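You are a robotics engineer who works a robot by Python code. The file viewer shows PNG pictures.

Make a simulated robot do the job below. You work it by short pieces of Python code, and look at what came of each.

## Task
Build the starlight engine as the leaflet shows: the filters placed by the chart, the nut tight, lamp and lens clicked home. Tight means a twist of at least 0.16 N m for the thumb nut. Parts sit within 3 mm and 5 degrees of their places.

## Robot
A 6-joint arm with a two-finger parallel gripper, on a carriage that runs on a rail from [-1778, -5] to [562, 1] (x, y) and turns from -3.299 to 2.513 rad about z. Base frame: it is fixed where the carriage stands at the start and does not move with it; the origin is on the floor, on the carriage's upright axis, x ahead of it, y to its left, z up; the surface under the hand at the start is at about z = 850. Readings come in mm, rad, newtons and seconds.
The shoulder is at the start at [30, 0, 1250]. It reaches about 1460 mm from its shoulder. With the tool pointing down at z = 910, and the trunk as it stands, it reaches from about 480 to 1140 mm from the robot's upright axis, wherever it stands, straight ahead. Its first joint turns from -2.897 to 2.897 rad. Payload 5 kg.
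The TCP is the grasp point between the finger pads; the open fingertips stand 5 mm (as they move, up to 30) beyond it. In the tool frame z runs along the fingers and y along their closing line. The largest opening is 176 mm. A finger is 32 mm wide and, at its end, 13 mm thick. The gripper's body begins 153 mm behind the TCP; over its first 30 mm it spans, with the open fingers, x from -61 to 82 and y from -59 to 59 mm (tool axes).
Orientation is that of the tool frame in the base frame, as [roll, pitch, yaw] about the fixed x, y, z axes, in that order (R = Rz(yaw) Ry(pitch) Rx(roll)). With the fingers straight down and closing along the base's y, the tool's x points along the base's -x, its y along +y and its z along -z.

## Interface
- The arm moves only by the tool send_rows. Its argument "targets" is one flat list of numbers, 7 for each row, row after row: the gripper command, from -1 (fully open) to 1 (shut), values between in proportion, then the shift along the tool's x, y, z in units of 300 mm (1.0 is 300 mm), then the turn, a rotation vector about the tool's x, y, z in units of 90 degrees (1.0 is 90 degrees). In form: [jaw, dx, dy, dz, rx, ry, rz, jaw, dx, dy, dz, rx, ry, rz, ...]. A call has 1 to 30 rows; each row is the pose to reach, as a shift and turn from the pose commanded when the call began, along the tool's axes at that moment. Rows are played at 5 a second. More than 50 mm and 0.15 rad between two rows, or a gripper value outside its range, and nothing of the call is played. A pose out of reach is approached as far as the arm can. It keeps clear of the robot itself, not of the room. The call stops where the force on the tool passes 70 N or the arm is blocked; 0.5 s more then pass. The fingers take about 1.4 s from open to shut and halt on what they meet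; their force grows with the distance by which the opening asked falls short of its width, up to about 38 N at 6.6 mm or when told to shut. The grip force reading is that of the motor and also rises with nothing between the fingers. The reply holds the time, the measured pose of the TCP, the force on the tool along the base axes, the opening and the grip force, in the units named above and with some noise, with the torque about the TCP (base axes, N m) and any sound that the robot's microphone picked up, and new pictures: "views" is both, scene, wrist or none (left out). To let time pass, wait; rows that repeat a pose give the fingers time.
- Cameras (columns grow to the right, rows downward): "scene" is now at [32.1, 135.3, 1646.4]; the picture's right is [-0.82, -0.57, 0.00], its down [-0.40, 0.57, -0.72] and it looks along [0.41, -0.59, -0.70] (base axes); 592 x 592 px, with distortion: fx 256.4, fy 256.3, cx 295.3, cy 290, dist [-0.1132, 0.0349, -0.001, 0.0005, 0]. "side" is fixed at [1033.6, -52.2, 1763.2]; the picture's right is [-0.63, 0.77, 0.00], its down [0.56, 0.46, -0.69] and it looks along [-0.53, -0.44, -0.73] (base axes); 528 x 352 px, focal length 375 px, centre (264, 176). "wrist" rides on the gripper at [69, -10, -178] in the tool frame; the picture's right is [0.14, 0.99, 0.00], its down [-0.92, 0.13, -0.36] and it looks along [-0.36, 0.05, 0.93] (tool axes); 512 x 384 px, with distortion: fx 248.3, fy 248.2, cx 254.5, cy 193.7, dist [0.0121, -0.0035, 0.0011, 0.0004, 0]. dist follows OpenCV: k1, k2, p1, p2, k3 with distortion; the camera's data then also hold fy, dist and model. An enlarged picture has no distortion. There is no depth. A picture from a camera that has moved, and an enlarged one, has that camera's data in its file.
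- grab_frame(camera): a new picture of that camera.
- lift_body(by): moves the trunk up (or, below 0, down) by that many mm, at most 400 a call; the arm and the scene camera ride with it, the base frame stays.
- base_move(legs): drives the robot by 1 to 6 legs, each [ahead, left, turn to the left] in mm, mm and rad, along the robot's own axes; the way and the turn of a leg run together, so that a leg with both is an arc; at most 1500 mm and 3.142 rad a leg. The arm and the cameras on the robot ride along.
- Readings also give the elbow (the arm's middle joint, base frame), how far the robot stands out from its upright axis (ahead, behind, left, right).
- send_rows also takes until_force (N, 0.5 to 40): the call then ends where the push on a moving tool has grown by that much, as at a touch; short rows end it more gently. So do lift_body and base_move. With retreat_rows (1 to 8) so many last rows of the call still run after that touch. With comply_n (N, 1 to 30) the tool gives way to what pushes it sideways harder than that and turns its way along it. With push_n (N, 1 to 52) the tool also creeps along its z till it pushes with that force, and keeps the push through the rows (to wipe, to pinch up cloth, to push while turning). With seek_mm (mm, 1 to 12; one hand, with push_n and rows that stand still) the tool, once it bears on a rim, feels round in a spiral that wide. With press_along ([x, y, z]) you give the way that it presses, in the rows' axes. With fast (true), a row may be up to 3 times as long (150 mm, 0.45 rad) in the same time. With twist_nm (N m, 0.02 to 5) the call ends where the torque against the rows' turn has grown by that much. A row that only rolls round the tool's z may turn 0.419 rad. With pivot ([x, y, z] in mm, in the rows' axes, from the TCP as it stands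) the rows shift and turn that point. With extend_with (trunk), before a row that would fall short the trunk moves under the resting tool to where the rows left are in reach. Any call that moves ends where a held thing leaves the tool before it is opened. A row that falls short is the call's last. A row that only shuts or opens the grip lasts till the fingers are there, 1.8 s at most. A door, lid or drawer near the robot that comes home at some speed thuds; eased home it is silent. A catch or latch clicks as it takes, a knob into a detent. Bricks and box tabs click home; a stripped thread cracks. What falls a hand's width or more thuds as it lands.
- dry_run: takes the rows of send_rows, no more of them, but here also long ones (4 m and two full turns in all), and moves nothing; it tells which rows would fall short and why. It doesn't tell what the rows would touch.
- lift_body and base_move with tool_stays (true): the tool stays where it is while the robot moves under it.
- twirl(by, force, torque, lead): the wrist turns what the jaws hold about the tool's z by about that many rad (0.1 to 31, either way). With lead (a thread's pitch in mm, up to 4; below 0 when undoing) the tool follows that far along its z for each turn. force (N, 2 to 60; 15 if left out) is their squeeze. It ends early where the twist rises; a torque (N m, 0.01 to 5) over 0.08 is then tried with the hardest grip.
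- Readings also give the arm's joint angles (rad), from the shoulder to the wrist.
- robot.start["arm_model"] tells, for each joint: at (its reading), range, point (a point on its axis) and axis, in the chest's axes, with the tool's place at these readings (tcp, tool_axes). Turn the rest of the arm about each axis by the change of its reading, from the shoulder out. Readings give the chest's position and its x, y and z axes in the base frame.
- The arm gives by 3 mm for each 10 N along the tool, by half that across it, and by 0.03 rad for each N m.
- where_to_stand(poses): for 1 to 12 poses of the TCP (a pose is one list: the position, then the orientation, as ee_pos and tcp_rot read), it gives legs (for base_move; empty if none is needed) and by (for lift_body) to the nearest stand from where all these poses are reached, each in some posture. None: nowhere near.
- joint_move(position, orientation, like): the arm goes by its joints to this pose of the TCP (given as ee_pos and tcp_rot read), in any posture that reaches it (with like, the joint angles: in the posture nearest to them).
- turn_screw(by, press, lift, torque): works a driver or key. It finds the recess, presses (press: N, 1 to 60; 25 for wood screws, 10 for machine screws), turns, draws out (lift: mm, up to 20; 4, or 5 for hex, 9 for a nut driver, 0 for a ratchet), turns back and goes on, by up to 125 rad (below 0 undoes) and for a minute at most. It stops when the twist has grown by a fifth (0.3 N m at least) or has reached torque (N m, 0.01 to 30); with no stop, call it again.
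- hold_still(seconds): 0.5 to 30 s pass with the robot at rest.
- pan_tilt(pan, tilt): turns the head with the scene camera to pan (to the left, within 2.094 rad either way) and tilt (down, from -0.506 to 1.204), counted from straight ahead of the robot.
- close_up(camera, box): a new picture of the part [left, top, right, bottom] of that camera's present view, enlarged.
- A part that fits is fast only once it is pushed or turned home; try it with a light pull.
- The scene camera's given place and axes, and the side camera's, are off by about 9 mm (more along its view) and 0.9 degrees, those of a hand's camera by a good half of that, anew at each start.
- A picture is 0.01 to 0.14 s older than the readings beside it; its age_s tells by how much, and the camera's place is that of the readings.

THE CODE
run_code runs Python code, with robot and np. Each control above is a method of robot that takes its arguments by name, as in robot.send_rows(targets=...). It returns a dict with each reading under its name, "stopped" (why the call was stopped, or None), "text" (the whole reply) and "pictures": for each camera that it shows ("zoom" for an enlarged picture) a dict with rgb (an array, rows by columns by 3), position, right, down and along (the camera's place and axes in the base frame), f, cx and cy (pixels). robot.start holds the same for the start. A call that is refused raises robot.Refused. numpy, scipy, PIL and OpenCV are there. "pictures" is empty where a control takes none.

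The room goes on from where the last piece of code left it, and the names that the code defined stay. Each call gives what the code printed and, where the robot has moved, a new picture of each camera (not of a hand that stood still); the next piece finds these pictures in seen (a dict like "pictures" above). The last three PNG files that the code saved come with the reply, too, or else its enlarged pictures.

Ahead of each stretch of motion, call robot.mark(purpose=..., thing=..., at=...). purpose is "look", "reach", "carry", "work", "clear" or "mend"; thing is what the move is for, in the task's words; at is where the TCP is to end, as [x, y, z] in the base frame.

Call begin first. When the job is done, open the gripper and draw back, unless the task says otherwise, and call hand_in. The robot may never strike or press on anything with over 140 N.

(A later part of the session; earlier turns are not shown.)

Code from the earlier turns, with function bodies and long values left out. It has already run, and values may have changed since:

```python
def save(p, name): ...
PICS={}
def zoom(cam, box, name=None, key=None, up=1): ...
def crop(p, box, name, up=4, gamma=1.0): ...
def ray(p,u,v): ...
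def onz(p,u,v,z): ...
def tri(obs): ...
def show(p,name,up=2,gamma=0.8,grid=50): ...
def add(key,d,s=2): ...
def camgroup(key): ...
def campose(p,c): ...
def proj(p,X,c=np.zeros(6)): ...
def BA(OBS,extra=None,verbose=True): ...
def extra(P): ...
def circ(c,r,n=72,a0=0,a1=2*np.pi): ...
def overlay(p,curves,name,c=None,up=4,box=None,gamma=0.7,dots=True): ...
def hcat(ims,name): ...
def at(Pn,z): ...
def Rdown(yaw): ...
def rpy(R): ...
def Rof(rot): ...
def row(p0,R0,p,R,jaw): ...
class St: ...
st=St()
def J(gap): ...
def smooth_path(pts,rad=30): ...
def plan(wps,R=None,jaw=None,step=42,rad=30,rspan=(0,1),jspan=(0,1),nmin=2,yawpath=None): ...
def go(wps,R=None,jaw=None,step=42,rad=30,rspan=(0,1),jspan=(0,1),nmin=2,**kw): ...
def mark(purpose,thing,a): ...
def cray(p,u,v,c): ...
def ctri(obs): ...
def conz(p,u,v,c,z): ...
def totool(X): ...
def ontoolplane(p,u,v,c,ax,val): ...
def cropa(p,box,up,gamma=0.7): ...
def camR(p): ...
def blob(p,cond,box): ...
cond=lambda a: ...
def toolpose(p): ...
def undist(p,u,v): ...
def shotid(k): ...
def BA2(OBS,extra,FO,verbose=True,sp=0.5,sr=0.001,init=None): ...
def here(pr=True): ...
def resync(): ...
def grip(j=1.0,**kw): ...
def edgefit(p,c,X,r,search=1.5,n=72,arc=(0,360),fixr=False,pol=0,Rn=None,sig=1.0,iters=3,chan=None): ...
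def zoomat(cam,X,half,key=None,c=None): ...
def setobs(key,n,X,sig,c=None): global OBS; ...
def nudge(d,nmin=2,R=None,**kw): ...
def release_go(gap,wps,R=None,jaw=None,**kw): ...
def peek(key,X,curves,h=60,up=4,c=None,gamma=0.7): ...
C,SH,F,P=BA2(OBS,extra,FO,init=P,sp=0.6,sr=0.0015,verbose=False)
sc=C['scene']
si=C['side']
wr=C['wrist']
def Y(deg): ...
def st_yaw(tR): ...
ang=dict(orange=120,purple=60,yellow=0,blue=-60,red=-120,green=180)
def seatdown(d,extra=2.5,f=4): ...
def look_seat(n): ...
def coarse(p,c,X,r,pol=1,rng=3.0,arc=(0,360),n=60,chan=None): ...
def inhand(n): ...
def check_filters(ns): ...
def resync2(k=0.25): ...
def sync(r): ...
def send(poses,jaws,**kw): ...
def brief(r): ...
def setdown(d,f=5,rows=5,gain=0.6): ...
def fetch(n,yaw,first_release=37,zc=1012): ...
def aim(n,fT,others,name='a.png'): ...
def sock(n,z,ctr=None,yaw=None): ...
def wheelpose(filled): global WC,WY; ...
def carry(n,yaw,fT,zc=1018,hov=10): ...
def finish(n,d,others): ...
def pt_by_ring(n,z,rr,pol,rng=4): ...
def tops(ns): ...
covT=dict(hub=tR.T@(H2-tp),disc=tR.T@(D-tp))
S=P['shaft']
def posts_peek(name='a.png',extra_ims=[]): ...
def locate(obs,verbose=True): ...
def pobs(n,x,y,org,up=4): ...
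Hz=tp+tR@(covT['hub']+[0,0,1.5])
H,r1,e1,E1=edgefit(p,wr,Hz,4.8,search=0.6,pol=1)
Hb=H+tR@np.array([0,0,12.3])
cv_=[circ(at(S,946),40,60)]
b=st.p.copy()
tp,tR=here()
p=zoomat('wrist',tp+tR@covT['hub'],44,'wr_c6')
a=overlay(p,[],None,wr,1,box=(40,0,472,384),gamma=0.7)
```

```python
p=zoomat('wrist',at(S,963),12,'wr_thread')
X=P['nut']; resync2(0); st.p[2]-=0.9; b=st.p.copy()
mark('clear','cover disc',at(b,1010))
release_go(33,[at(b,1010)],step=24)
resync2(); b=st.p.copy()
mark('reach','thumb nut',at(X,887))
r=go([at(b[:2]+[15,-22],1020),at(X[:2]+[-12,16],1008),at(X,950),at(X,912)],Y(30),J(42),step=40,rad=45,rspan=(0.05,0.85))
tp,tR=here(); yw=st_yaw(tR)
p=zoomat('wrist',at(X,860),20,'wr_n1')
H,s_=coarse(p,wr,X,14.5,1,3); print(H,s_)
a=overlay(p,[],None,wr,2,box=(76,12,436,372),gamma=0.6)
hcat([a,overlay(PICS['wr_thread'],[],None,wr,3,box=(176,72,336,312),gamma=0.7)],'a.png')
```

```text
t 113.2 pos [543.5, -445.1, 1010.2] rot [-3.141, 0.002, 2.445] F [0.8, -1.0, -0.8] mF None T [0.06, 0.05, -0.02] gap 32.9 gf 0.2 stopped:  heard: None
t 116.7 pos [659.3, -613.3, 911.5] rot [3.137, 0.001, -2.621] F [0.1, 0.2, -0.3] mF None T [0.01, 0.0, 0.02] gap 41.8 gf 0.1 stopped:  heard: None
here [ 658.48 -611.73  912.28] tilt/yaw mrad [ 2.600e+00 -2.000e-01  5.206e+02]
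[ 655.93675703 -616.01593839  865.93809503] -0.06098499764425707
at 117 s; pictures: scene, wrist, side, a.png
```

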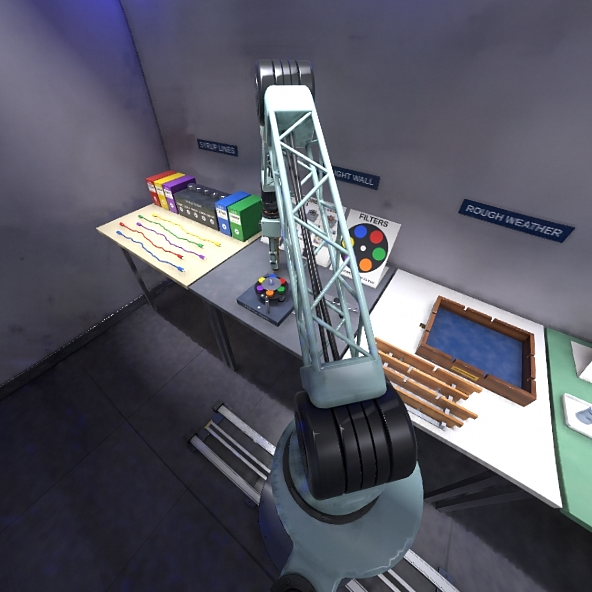

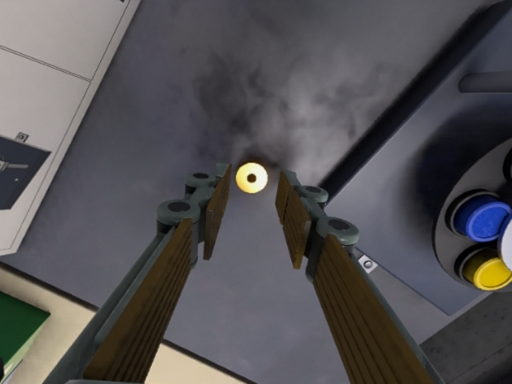

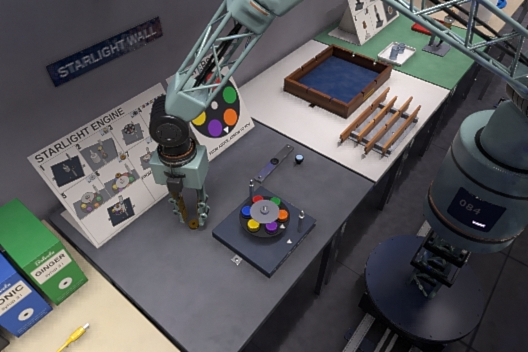

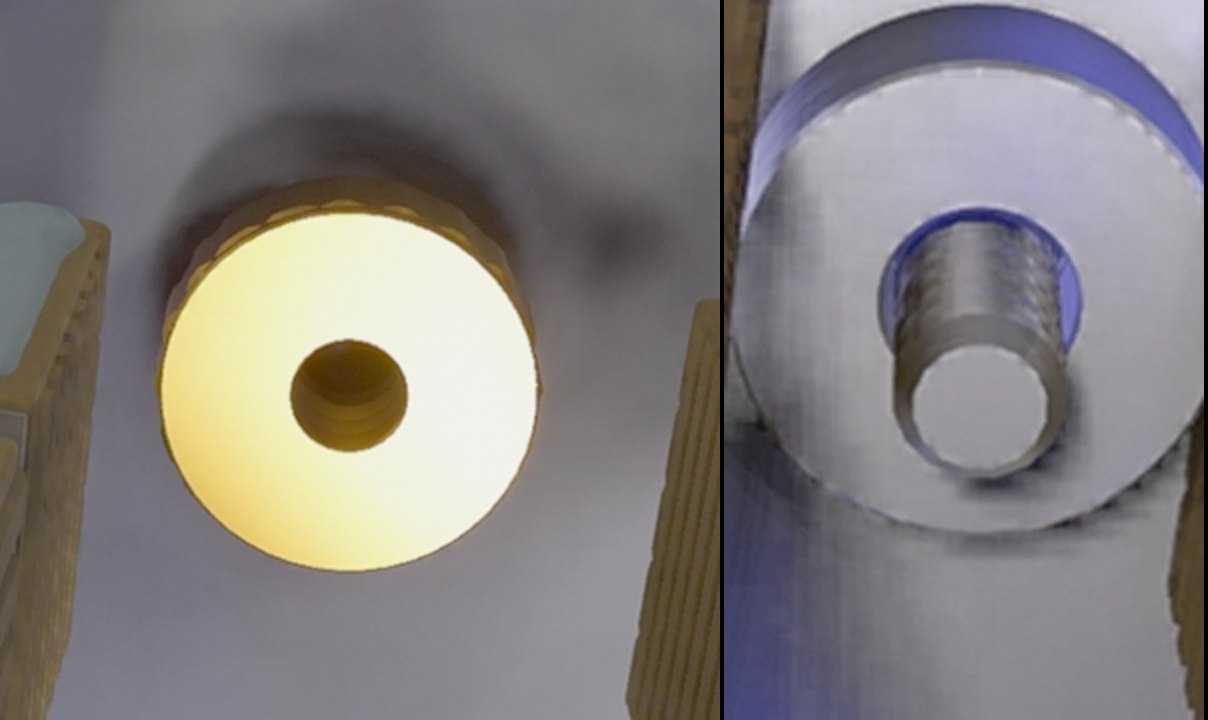

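```python
H,s_=coarse(p,wr,X,4.4,1,3); H,r1,e1,E1=edgefit(p,wr,H,4.4,search=0.6,pol=1); print('hole',H,r1,e1)
H2,r2,e2,E2=edgefit(p,wr,H,14.3,search=0.8,pol=-1); print('top',H2,r2,e2)
off=H2-tp; print(off)
r=go([st.p+np.array([off[0],off[1],887-tp[2]])],None,J(38),step=12)
tp,tR=here()
r=grip(1.0)
tp,tR=here()
p=zoomat('wrist',at(X,860),20,'wr_n2')
H,s_=coarse(p,wr,at(tp,865.9),4.4,1,3); H,r1,e1,E1=edgefit(p,wr,H,4.4,search=0.6,pol=1); print('hole',H,r1,e1)
H2,r2,e2,E2=edgefit(p,wr,H,14.3,search=0.8,pol=-1,arc=[(yw-55,yw+55),(yw+125,yw+235)]); print('top',H2,r2,e2)
nutT=tR.T@(H-tp); print(nutT)
a=overlay(p,[E1,E2],None,wr,2,box=(76,12,436,372),gamma=0.6)
zoomat('side',at(X,860),20,'si_n2'); hcat([a,peek('si_n2',at(X,862),[],60,6,si)],'a.png')
```

```text
hole [ 660.03444091 -613.07339593  865.93809503] 4.627036759453449 0.016151681330233064
top [ 660.00993068 -613.08702243  865.93809503] 14.656685386006838 0.015297533355873739
[  1.52555528  -1.35677458 -46.34326677]
t 117.9 pos [660.0, -613.9, 886.1] rot [-3.141, 0.0, -2.62] F [-0.9, -0.5, 0.0] mF None T [0.0, -0.01, 0.02] gap 38.1 gf 0.0 stopped:  heard: None
here [ 659.63 -612.92  885.49] tilt/yaw mrad [-1.00e+00 -3.00e-01  5.19e+02]
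t 118.6 pos [660.1, -613.8, 886.1] rot [-3.141, 0.0, -2.62] F [-0.3, 0.7, 0.2] mF [-0.22, -0.23, -0.22] T [-0.01, 0.0, 0.01] gap 29.1 gf 37.0 stopped:  heard: None
here [ 659.63 -612.77  885.5 ] tilt/yaw mrad [-7.000e-01 -3.000e-01  5.191e+02]
hole [ 659.34620101 -613.15070263  865.9       ] 4.599659635865311 0.014592653510825893
top [ 659.30244686 -613.14966474  865.9       ] 14.521231749827635 0.013353027173665783
[ 0.43946243 -0.17828575 19.60346462]
si_n2 origin 203 113 up 6
at 119 s; pictures: scene, wrist, side, a.png
```

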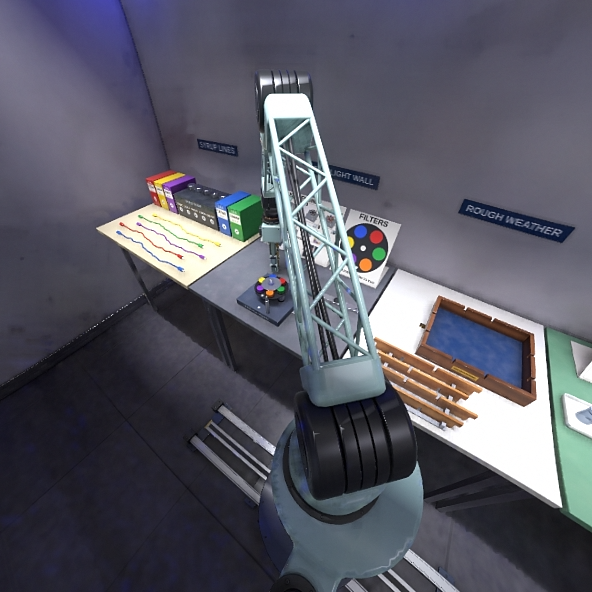

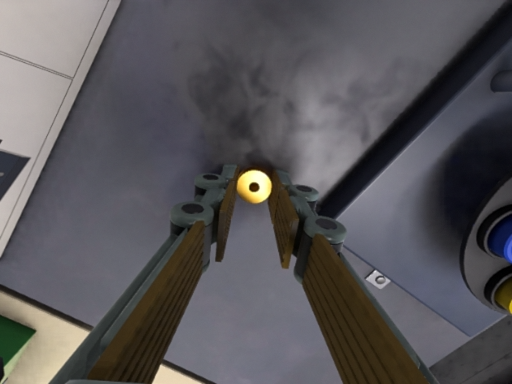

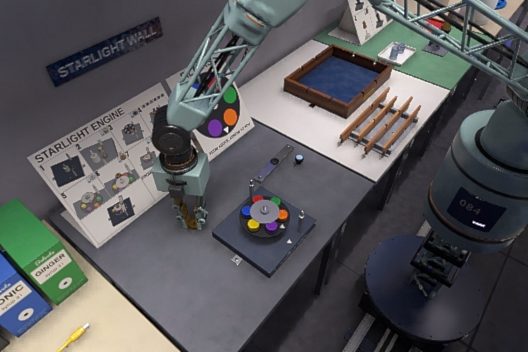

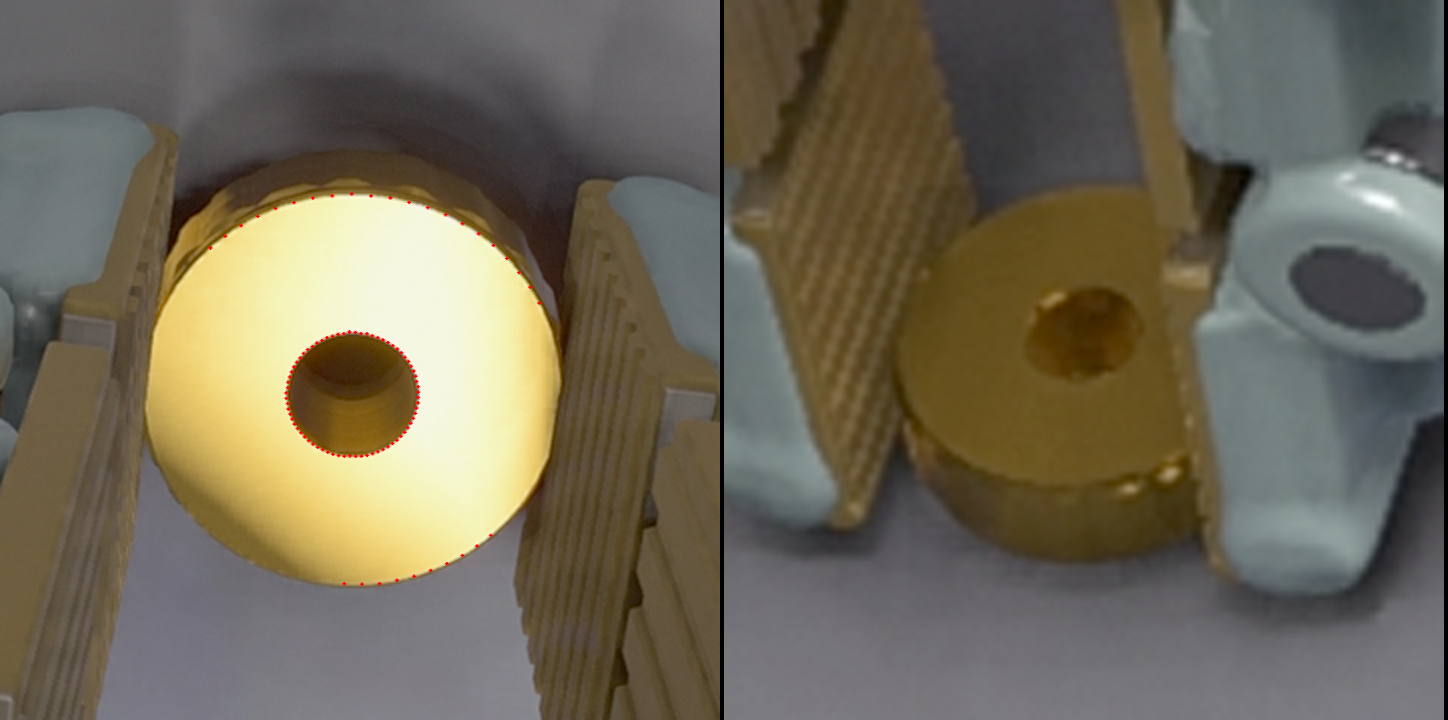

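```python
resync2(0.2); b=st.p.copy()
nutT=np.array([0.15,-0.12,20.5])
mark('carry','thumb nut',at(S,1002))
r=go([at(b,940),at(b[:2]+[-14,20],1028),at(S[:2]+[0.6,0.2],1032),at(S[:2]+[0.6,0.2],1010)],Y(90),step=34,rad=36,rspan=(0.1,0.9))
tp,tR=here(); yw=st_yaw(tR)
print(st.last["joints allow a turn about the tool's z of"])
p=zoomat('wrist',tp+tR@nutT,15,'wr_n3')
H,r1,e1,E1=edgefit(p,wr,tp+tR@nutT,4.6,search=0.6,pol=1); Hb=H+tR@np.array([0,0,14.3]); print('hole bottom',Hb,r1,e1)
posts_peek('a.png',[overlay(p,[circ(at(Hb,968.3),4,30)],None,wr,5,box=(211,147,301,237),gamma=0.5)])
zoomat('side',at(S,965),30,'si_n3'); zoomat('scene',at(S,965),30,'sc_n3')
hcat([peek('si_n3',at(S,968),[],70,5,si),peek('sc_n3',at(S,968),[],70,5,sc)],'b.png')
```

```text
t 121.4 pos [542.3, -443.8, 1007.5] rot [3.139, 0.001, -1.572] F [0.9, -0.6, -0.7] mF None T [0.07, 0.07, 0.01] gap 29.1 gf 37.3 stopped:  heard: None
here [ 542.71 -443.18 1007.42] tilt/yaw mrad [1.1000e+00 1.0000e+00 1.5695e+03]
[5.236, -0.698]
hole bottom [ 542.78500018 -443.28670273  972.61524812] 4.661517892269872 0.04805389261549829
wr_pp_postA origin 211 134 up 4
wr_pp_postB origin 204 156 up 4
si_n3 origin 194 101 up 5
sc_n3 origin 228 223 up 5
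at 121 s; pictures: scene, wrist, side, a.png, b.png
```

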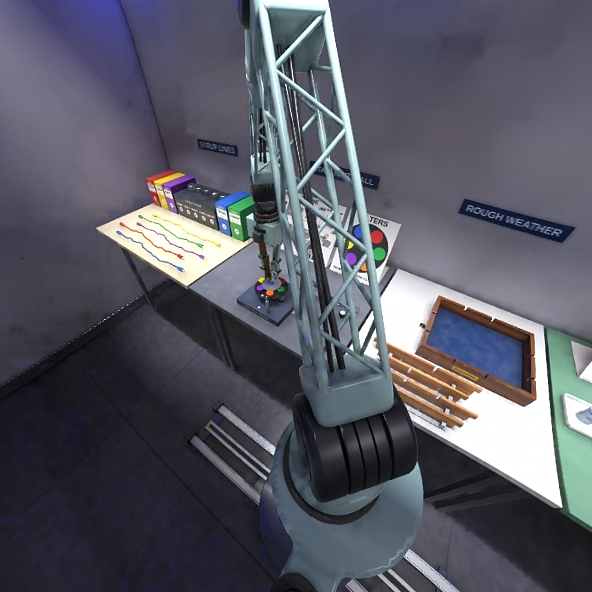

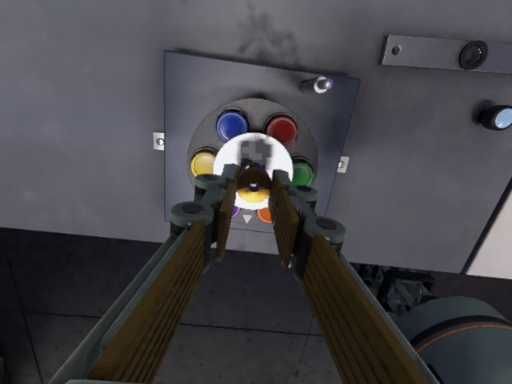

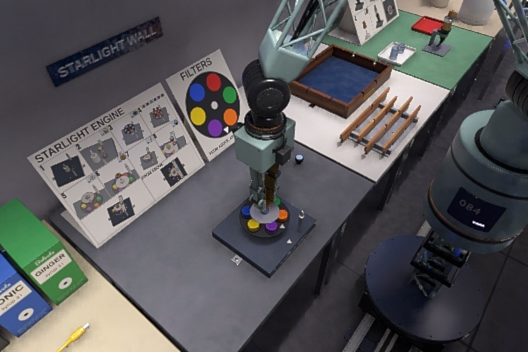

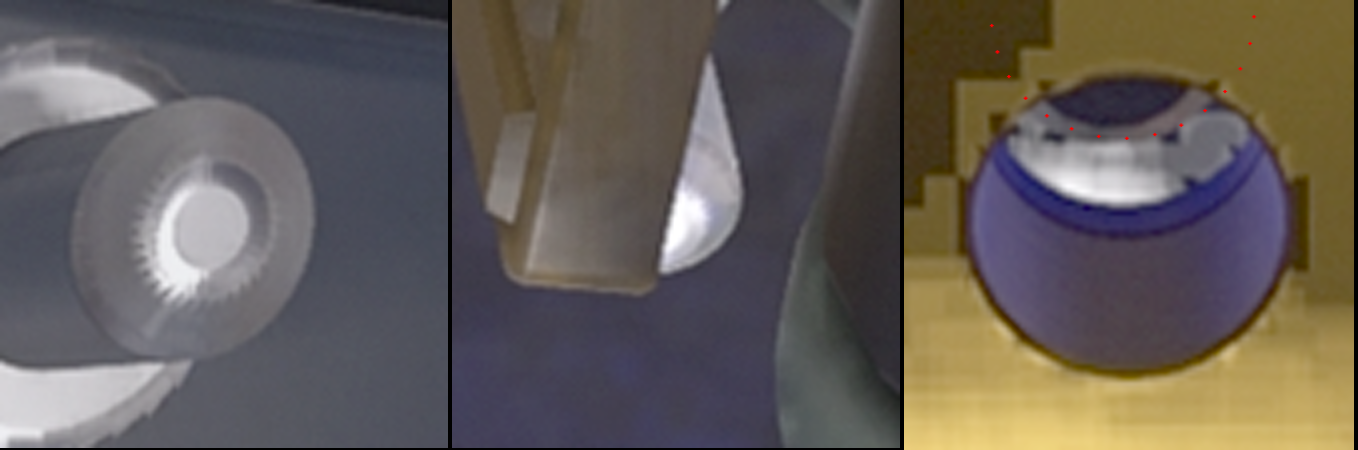

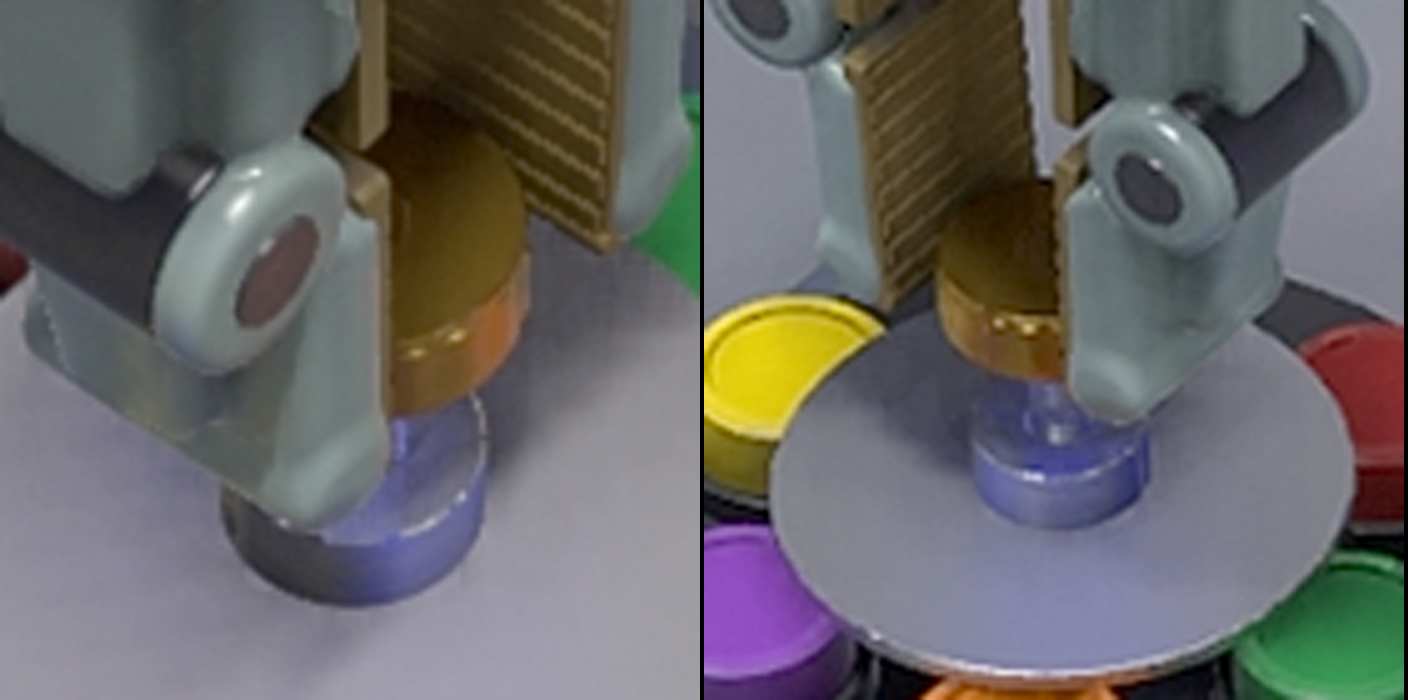

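```python
r=send([(st.p,st.R)]*7,[1.0]*7,push_n=5)
tp,tR=here()
p=zoomat('wrist',tp+tR@nutT,15,'wr_n4')
H,r1,e1,E1=edgefit(p,wr,tp+tR@nutT,4.6,search=0.6,pol=1); Hb=H+tR@np.array([0,0,14.3]); print('hole bottom',Hb,r1,e1,tR.T@(H-tp))
zoomat('scene',at(S,965),30,'sc_n3')
hcat([overlay(p,[circ(at(Hb,968.3),4,30)],None,wr,5,box=(211,147,301,237),gamma=0.5),peek('sc_n3',at(S,968),[],56,4,sc)],'a.png')
```

```text
t 123.1 pos [543.2, -443.9, 996.8] rot [3.139, -0.001, -1.572] F [0.9, -0.1, -1.9] mF [0.19, -0.1, -0.83] T [-0.03, -0.01, 0.0] gap 29.1 gf 37.2 stopped:  heard: None
here [ 541.84 -442.63  996.65] tilt/yaw mrad [-0.0000e+00  1.3000e+00  1.5689e+03]
hole bottom [ 541.94702082 -442.75195955  961.84909288] 4.632703041258294 0.04261580775409266 [ 0.08916462 -0.13134987 20.49993866]
sc_n3 origin 242 237 up 4
at 123 s; pictures: scene, wrist, side, a.png
```

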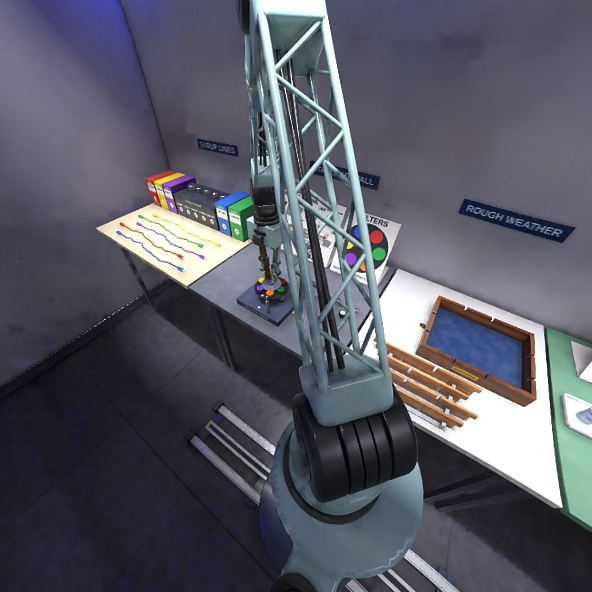

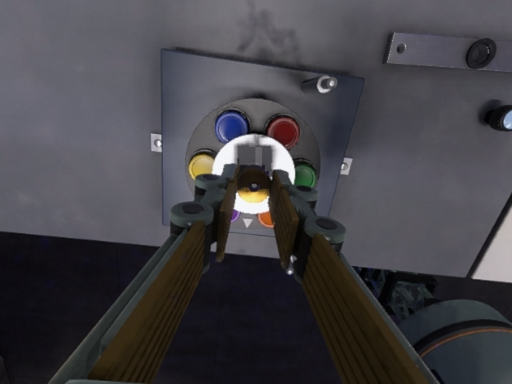

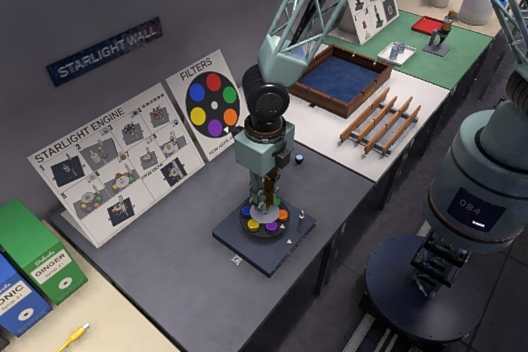

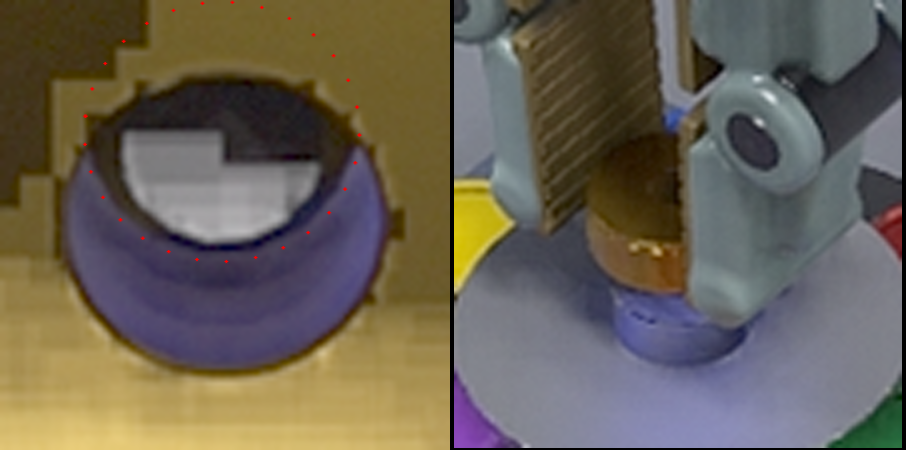

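```python
r=send([(st.p,st.R)]*5,[1.0]*5,push_n=5)
tp,tR=here(); print('nut bottom',tp[2]-34.8)
zoomat('scene',at(S,965),30,'sc_n3'); zoomat('side',at(S,965),30,'si_n3')
hcat([peek('si_n3',at(S,962),[],56,4,si),peek('sc_n3',at(S,962),[],56,4,sc)],'a.png')
```

```text
t 124.3 pos [543.2, -443.9, 996.8] rot [3.141, -0.001, -1.572] F [1.5, -0.2, 2.5] mF [1.25, 0.55, 4.58] T [-0.02, 0.01, 0.01] gap 29.1 gf 37.0 stopped:  heard: None
here [ 541.83 -442.73  996.69] tilt/yaw mrad [3.0000e-01 7.0000e-01 1.5697e+03]
nut bottom 961.8900502073792
si_n3 origin 208 124 up 4
sc_n3 origin 242 244 up 4
at 124 s; pictures: scene, wrist, side, a.png
```

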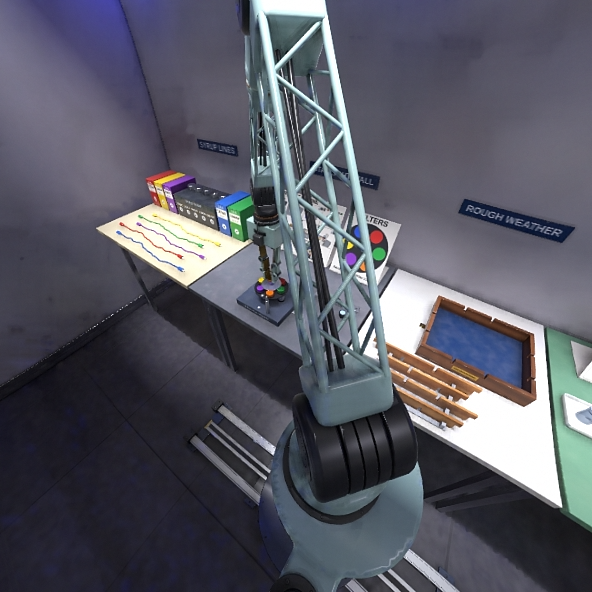

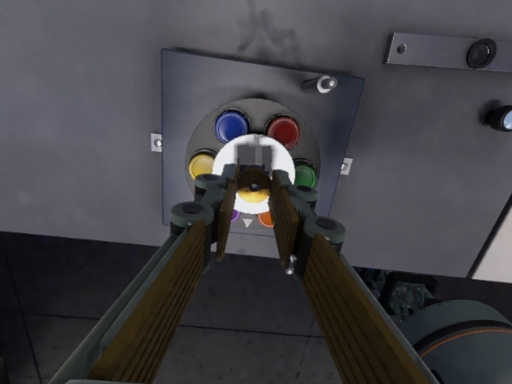

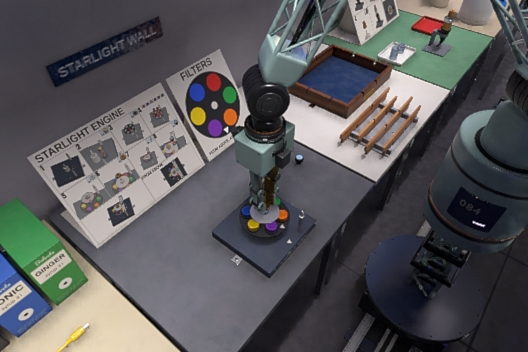

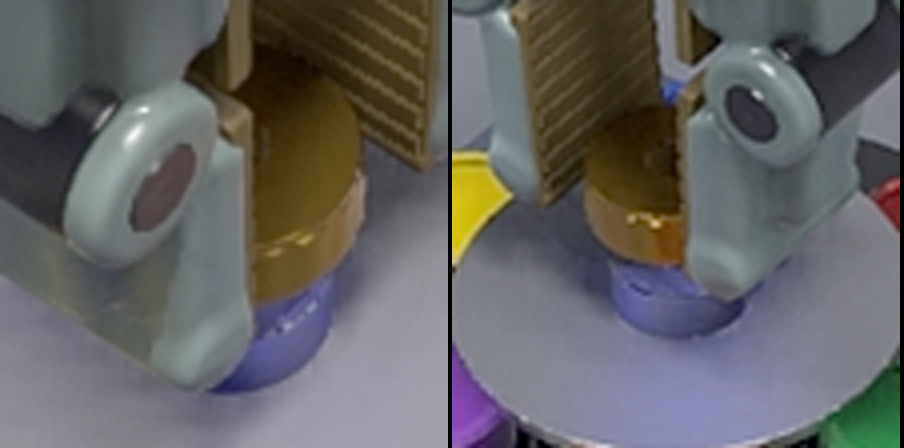

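```python
mark('work','thumb nut',at(S,990))
angs_=[0.2]+list(0.2+0.4*np.arange(1,11))+[4.45]
t=[]
for a in angs_: t+=[1.0,0,0,0,0,0,float(a/(np.pi/2))]
z0=st.last['ee_pos'][2]
r=robot.send_rows(targets=t,push_n=4,twist_nm=0.15); st.last=r; brief(r); print(r['joint angles'],r["joints allow a turn about the tool's z of"])
tp,tR=here(); print('sank',z0-r['ee_pos'][2])
p=zoomat('wrist',tp+tR@nutT,15,'wr_n5')
zoomat('scene',at(S,965),30,'sc_n3'); zoomat('side',at(S,965),30,'si_n3')
hcat([overlay(p,[],None,wr,5,box=(211,147,301,237),gamma=0.5),peek('si_n3',at(S,962),[],56,4,si),peek('sc_n3',at(S,962),[],56,4,sc)],'a.png')
```

```text
t 129.0 pos [542.7, -442.7, 995.9] rot [3.138, 0.001, 0.261] F [0.0, -1.8, 2.7] mF None T [0.02, 0.0, 0.0] gap 29.1 gf 37.5 stopped:  heard: None
[0.712, 0.663, 0.0, 2.035, -0.003, 0.442, 2.173] [0.873, -5.061]
here [ 543.12 -442.55  996.46] tilt/yaw mrad [ 2.0000e+00 -4.1000e+00 -2.8821e+03]
sank 0.8999999999999773
si_n3 origin 208 124 up 4
sc_n3 origin 242 244 up 4
at 129 s; pictures: scene, wrist, side, a.png
```

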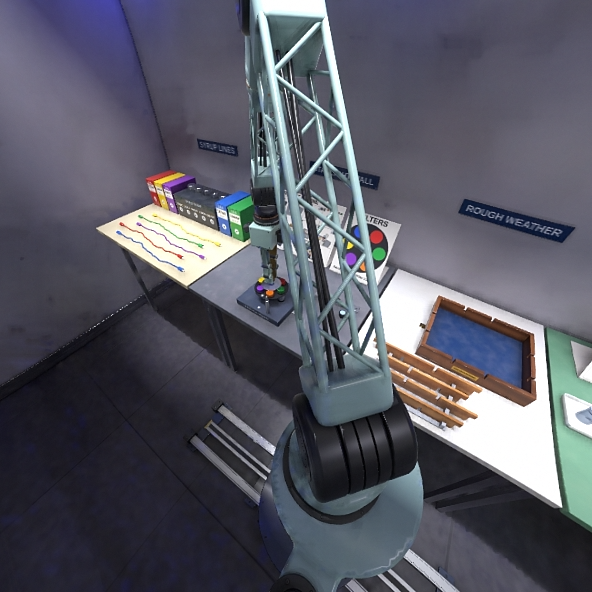

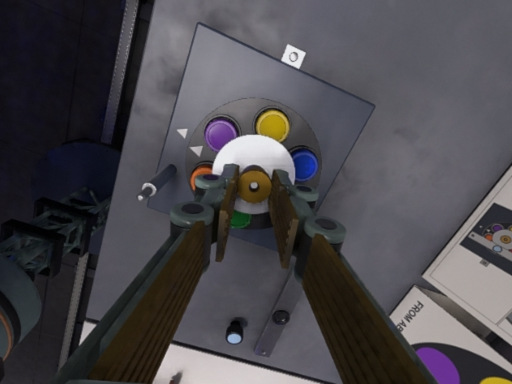

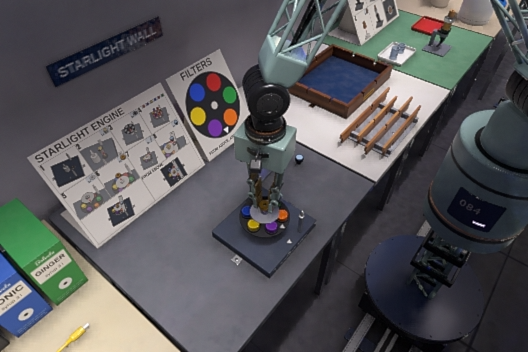

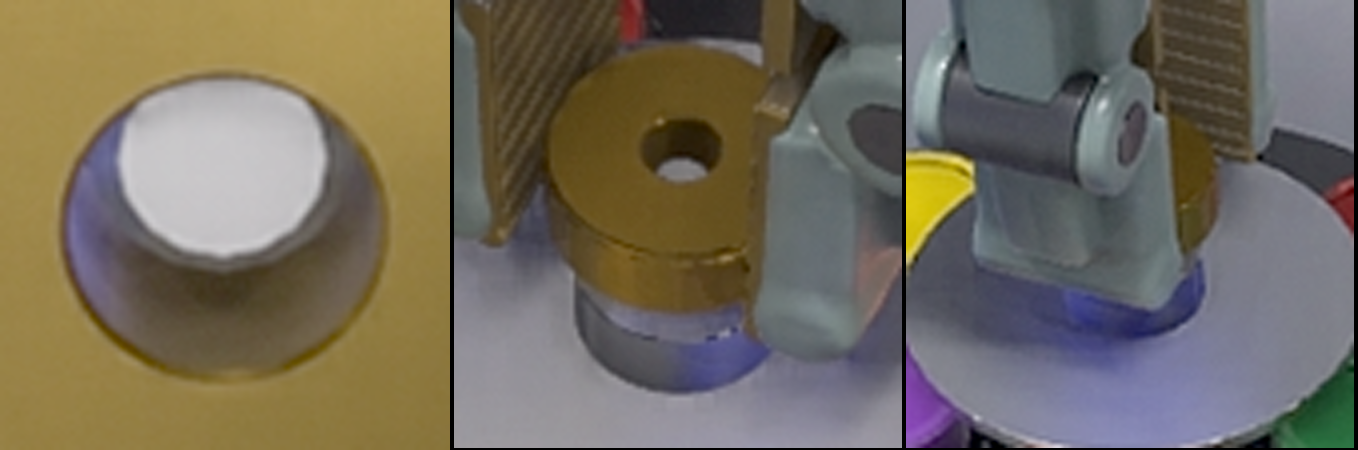

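```python
r=robot.twirl(by=31,force=15,torque=0.24,lead=1.5); st.last=r; print(r['text'])
tp,tR=here()
p=zoomat('wrist',tp+tR@nutT,15,'wr_n6')
zoomat('scene',at(S,965),30,'sc_n3'); zoomat('side',at(S,965),30,'si_n3')
hcat([overlay(p,[],None,wr,5,box=(211,147,301,237),gamma=0.5),peek('si_n3',at(S,962),[],56,4,si),peek('sc_n3',at(S,962),[],56,4,sc)],'a.png')
```

```text
clock: 193.8
ee_pos: [542.7, -443.2, 991.2]
tcp_rot: [3.142, 0.007, -0.285]
contact_force: [-0.8, -0.5, -0.6]
mean force: [0.2, -0.08, -0.18]
torque: [0.0, -0.05, -0.01]
finger_gap: 43.7
gripper_force: 0.1
joint angles: [0.712, 0.672, 0.0, 2.03, -0.005, 0.447, 2.721]
elbow: [363.8, -290.0, 1733.2]
trunk travel left (down, up): [-217.0, 133.0]
robot x, y, heading: [1.9, -2.0, -0.001]
stands out: [792.0, 2009.0, 335.0, 515.0]
chest position: [-0.7, -0.5, 1250.4]
chest axes: [[1.0, 0.0, 0.0], [0.0, 1.0, 0.0], [0.0, 0.0, 1.0]]
head pan, tilt: [-0.962, 0.771]
fingers rolled: 19.373
strokes: 7
here [ 541.48 -442.61  993.63] tilt/yaw mrad [ 1.0900e+01 -1.9000e+00  2.8547e+03]
si_n3 origin 208 124 up 4
sc_n3 origin 242 244 up 4
at 194 s; pictures: scene, wrist, side, a.png
```

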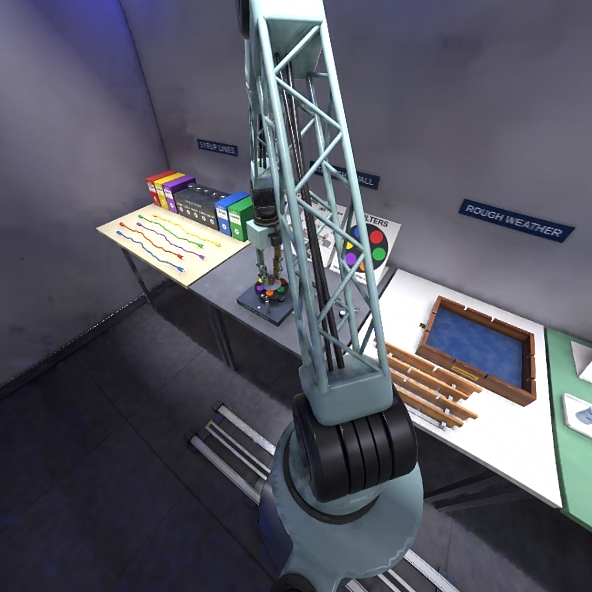

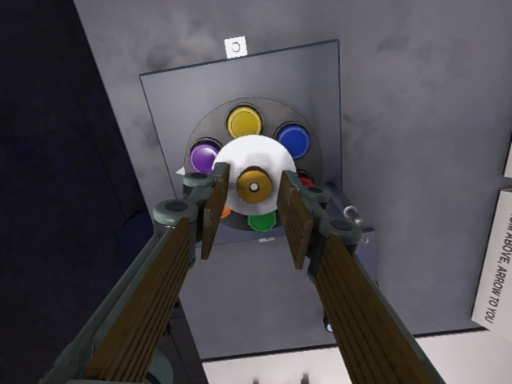

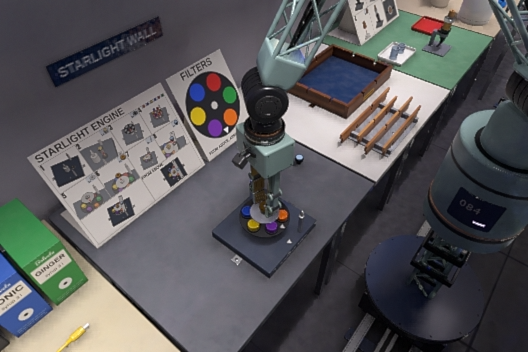

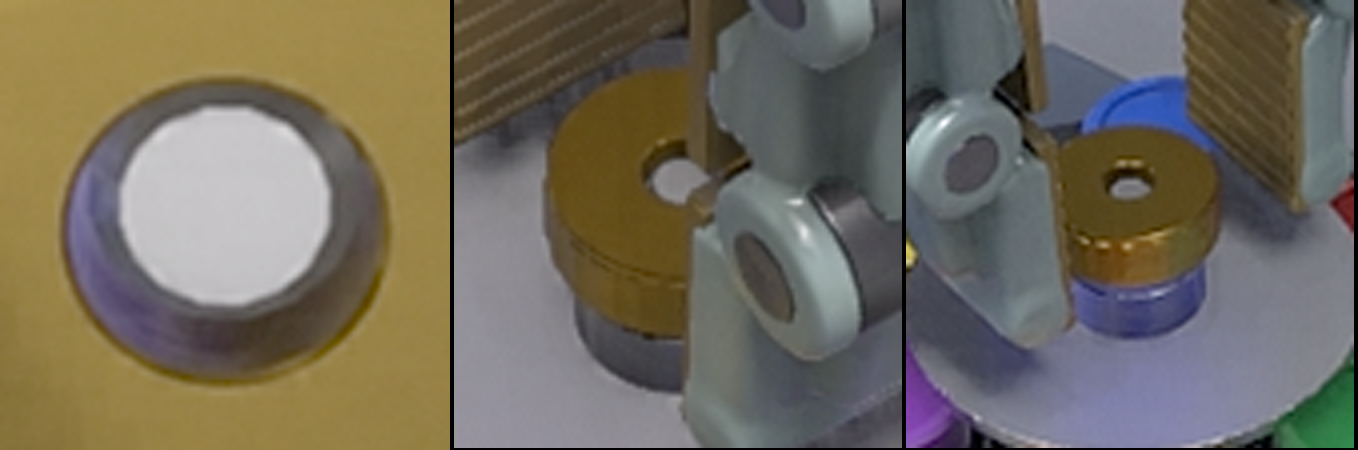

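```python
print(r['stopped'])
r=robot.twirl(by=20,force=15,torque=0.24,lead=1.25); st.last=r; print(r['stopped']); print(r['text'])
tp,tR=here()
p=zoomat('wrist',tp+tR@nutT,15,'wr_n6')
zoomat('scene',at(S,965),30,'sc_n3'); zoomat('side',at(S,965),30,'si_n3')
hcat([overlay(p,[],None,wr,5,box=(211,147,301,237),gamma=0.5),peek('si_n3',at(S,962),[],56,4,si),peek('sc_n3',at(S,962),[],56,4,sc)],'a.png')
```

```text
None
the twist at the wrist rose to the torque asked for
clock: 213.3
ee_pos: [542.9, -443.3, 991.0]
tcp_rot: [-3.139, 0.0, 1.495]
contact_force: [0.5, -0.6, 1.3]
mean force: [0.1, 0.02, -0.27]
torque: [0.03, 0.0, -0.04]
finger_gap: 43.7
gripper_force: 0.0
joint angles: [0.712, 0.67, 0.0, 2.033, -0.005, 0.442, 0.939]
elbow: [362.9, -287.6, 1731.6]
trunk travel left (down, up): [-217.0, 133.0]
robot x, y, heading: [1.9, -2.0, -0.001]
stands out: [792.0, 2009.0, 335.0, 514.0]
chest position: [-0.7, -0.5, 1250.4]
chest axes: [[1.0, 0.0, 0.0], [0.0, 1.0, 0.0], [0.0, 0.0, 1.0]]
head pan, tilt: [-0.962, 0.771]
fingers rolled: 1.1
strokes: 3
stopped: the twist at the wrist rose to the torque asked for
here [ 542.84 -443.31  991.85] tilt/yaw mrad [   -1.7     4.5 -1648.6]
si_n3 origin 208 124 up 4
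sc_n3 origin 242 244 up 4
at 213 s; pictures: scene, wrist, side, a.png
```

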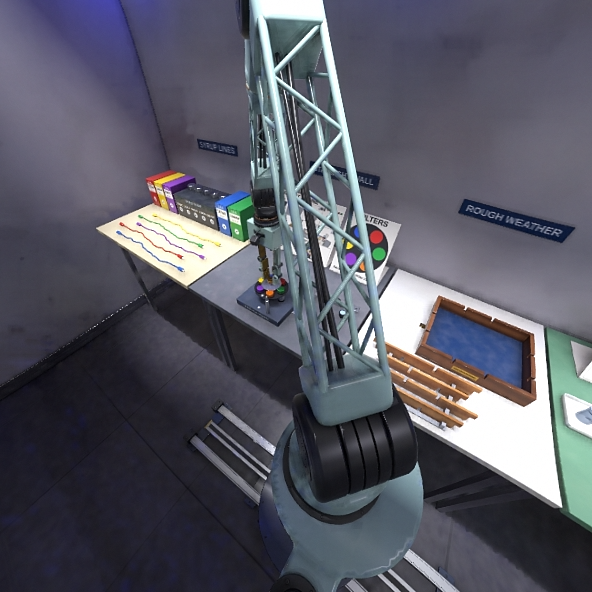

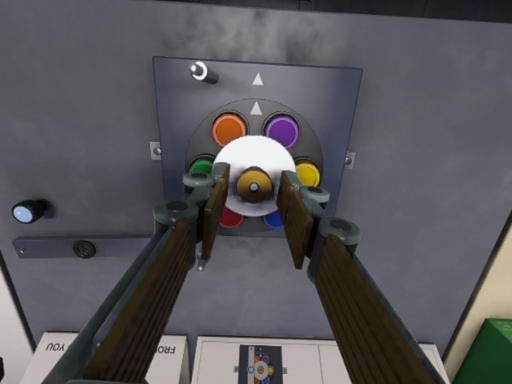

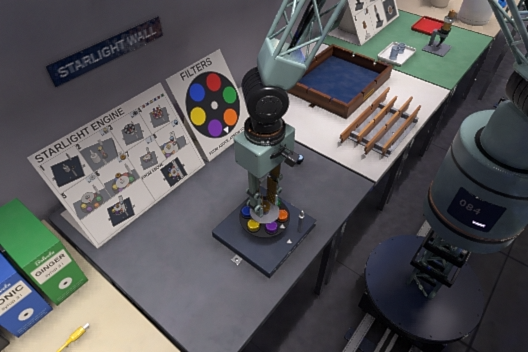

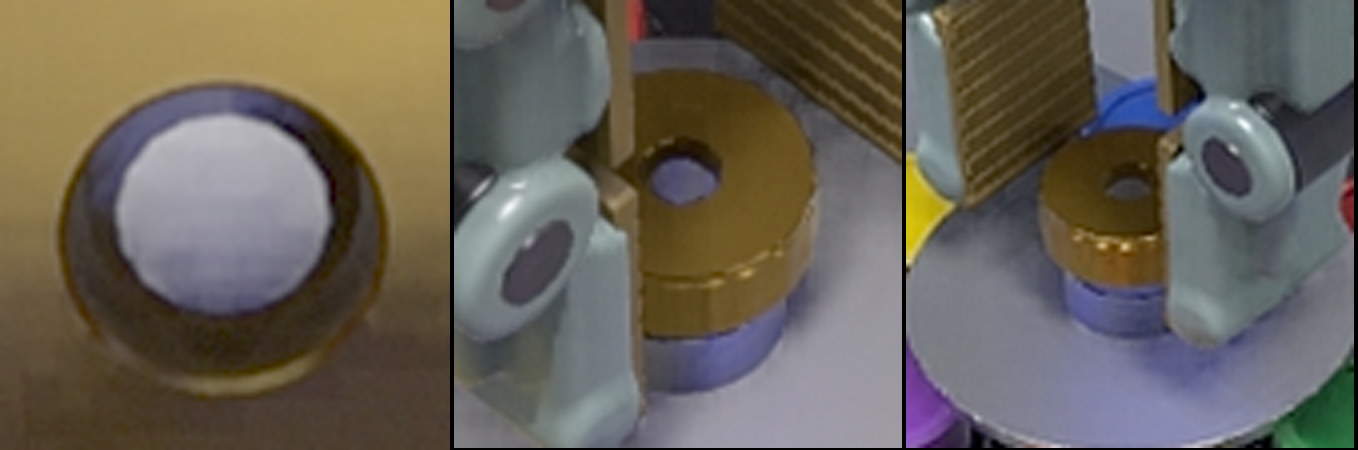

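```python
st.R=Y(st_yaw(tR)); st.jaw=J(43.7); resync2(0.2); b=st.p.copy()
bd=P['barA']-P['barB']; bd[2]=0; bd/=np.linalg.norm(bd); byaw=np.degrees(np.arctan2(bd[1],bd[0])); G=(P['barA']+P['barB'])/2-26*bd; print(byaw,G)
mark('clear','thumb nut',at(b,1015))
r=go([at(b,1015)],step=16)
b=st.p.copy()
mark('reach','bridge',at(G,883))
r=go([at(b[:2]+[-14,-6],1026),at(G[:2]+[25,14],1015),at(G,950),at(G,915)],Y(byaw),J(42),step=40,rad=45,rspan=(0.08,0.85))
tp,tR=here(); yw=st_yaw(tR); ims=[]; BH={}
for n in ['barA','barB']:
    p=zoomat('wrist',P[n],16,'wr_b1'+n); H,s_=coarse(p,wr,P[n],4.6,1,4); H,r1,e1,E1=edgefit(p,wr,H,4.6,search=0.7); print(n,H,r1,e1,s_); BH[n]=H
    ims.append(overlay(p,[E1],None,wr,1,box=(76,12,436,372),gamma=0.7))
p=zoomat('wrist',P['ring'],20,'wr_b1ring'); ims.append(overlay(p,[circ(P['ring'],13,30)],None,wr,1,box=(76,12,436,372),gamma=0.5))
hcat(ims,'a.png')
p=zoomat('wrist',at(P['lens'],868),24,'wr_b1lens'); a=overlay(p,[],None,wr,2,box=(96,32,416,352),gamma=0.5)
wheelpose(list(ang)); hcat([a]+check_filters([])[:1],'b.png')
```

```text
3.840141067679655 [ 283.29734605 -590.64529752  863.09056611]
t 214.2 pos [543.4, -443.0, 1014.4] rot [-3.139, 0.0, 1.495] F [-0.1, -0.7, -0.2] mF None T [0.03, 0.06, -0.03] gap 43.7 gf 0.1 stopped:  heard: None
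t 218.4 pos [284.5, -591.6, 915.9] rot [3.138, -0.004, -3.076] F [0.0, -0.5, -1.1] mF None T [0.0, 0.01, 0.0] gap 42.9 gf 0.1 stopped:  heard: None
here [ 283.06 -590.7   916.99] tilt/yaw mrad [ 2.3  4.9 63.4]
barA [ 395.68917419 -582.91147133  863.07643499] 4.9350729049501 0.04359897646034429 0.7524374009086364
barB [ 220.61860969 -594.81391948  863.10469722] 5.018136582938263 0.015997987338619388 0.9986838854039831
wheel [ 541.48 -443.71    1.61] ['orange', 'purple', 'yellow', 'blue', 'red', 'green'] res 0.25
at 218 s; pictures: scene, wrist, side, a.png, b.png
```

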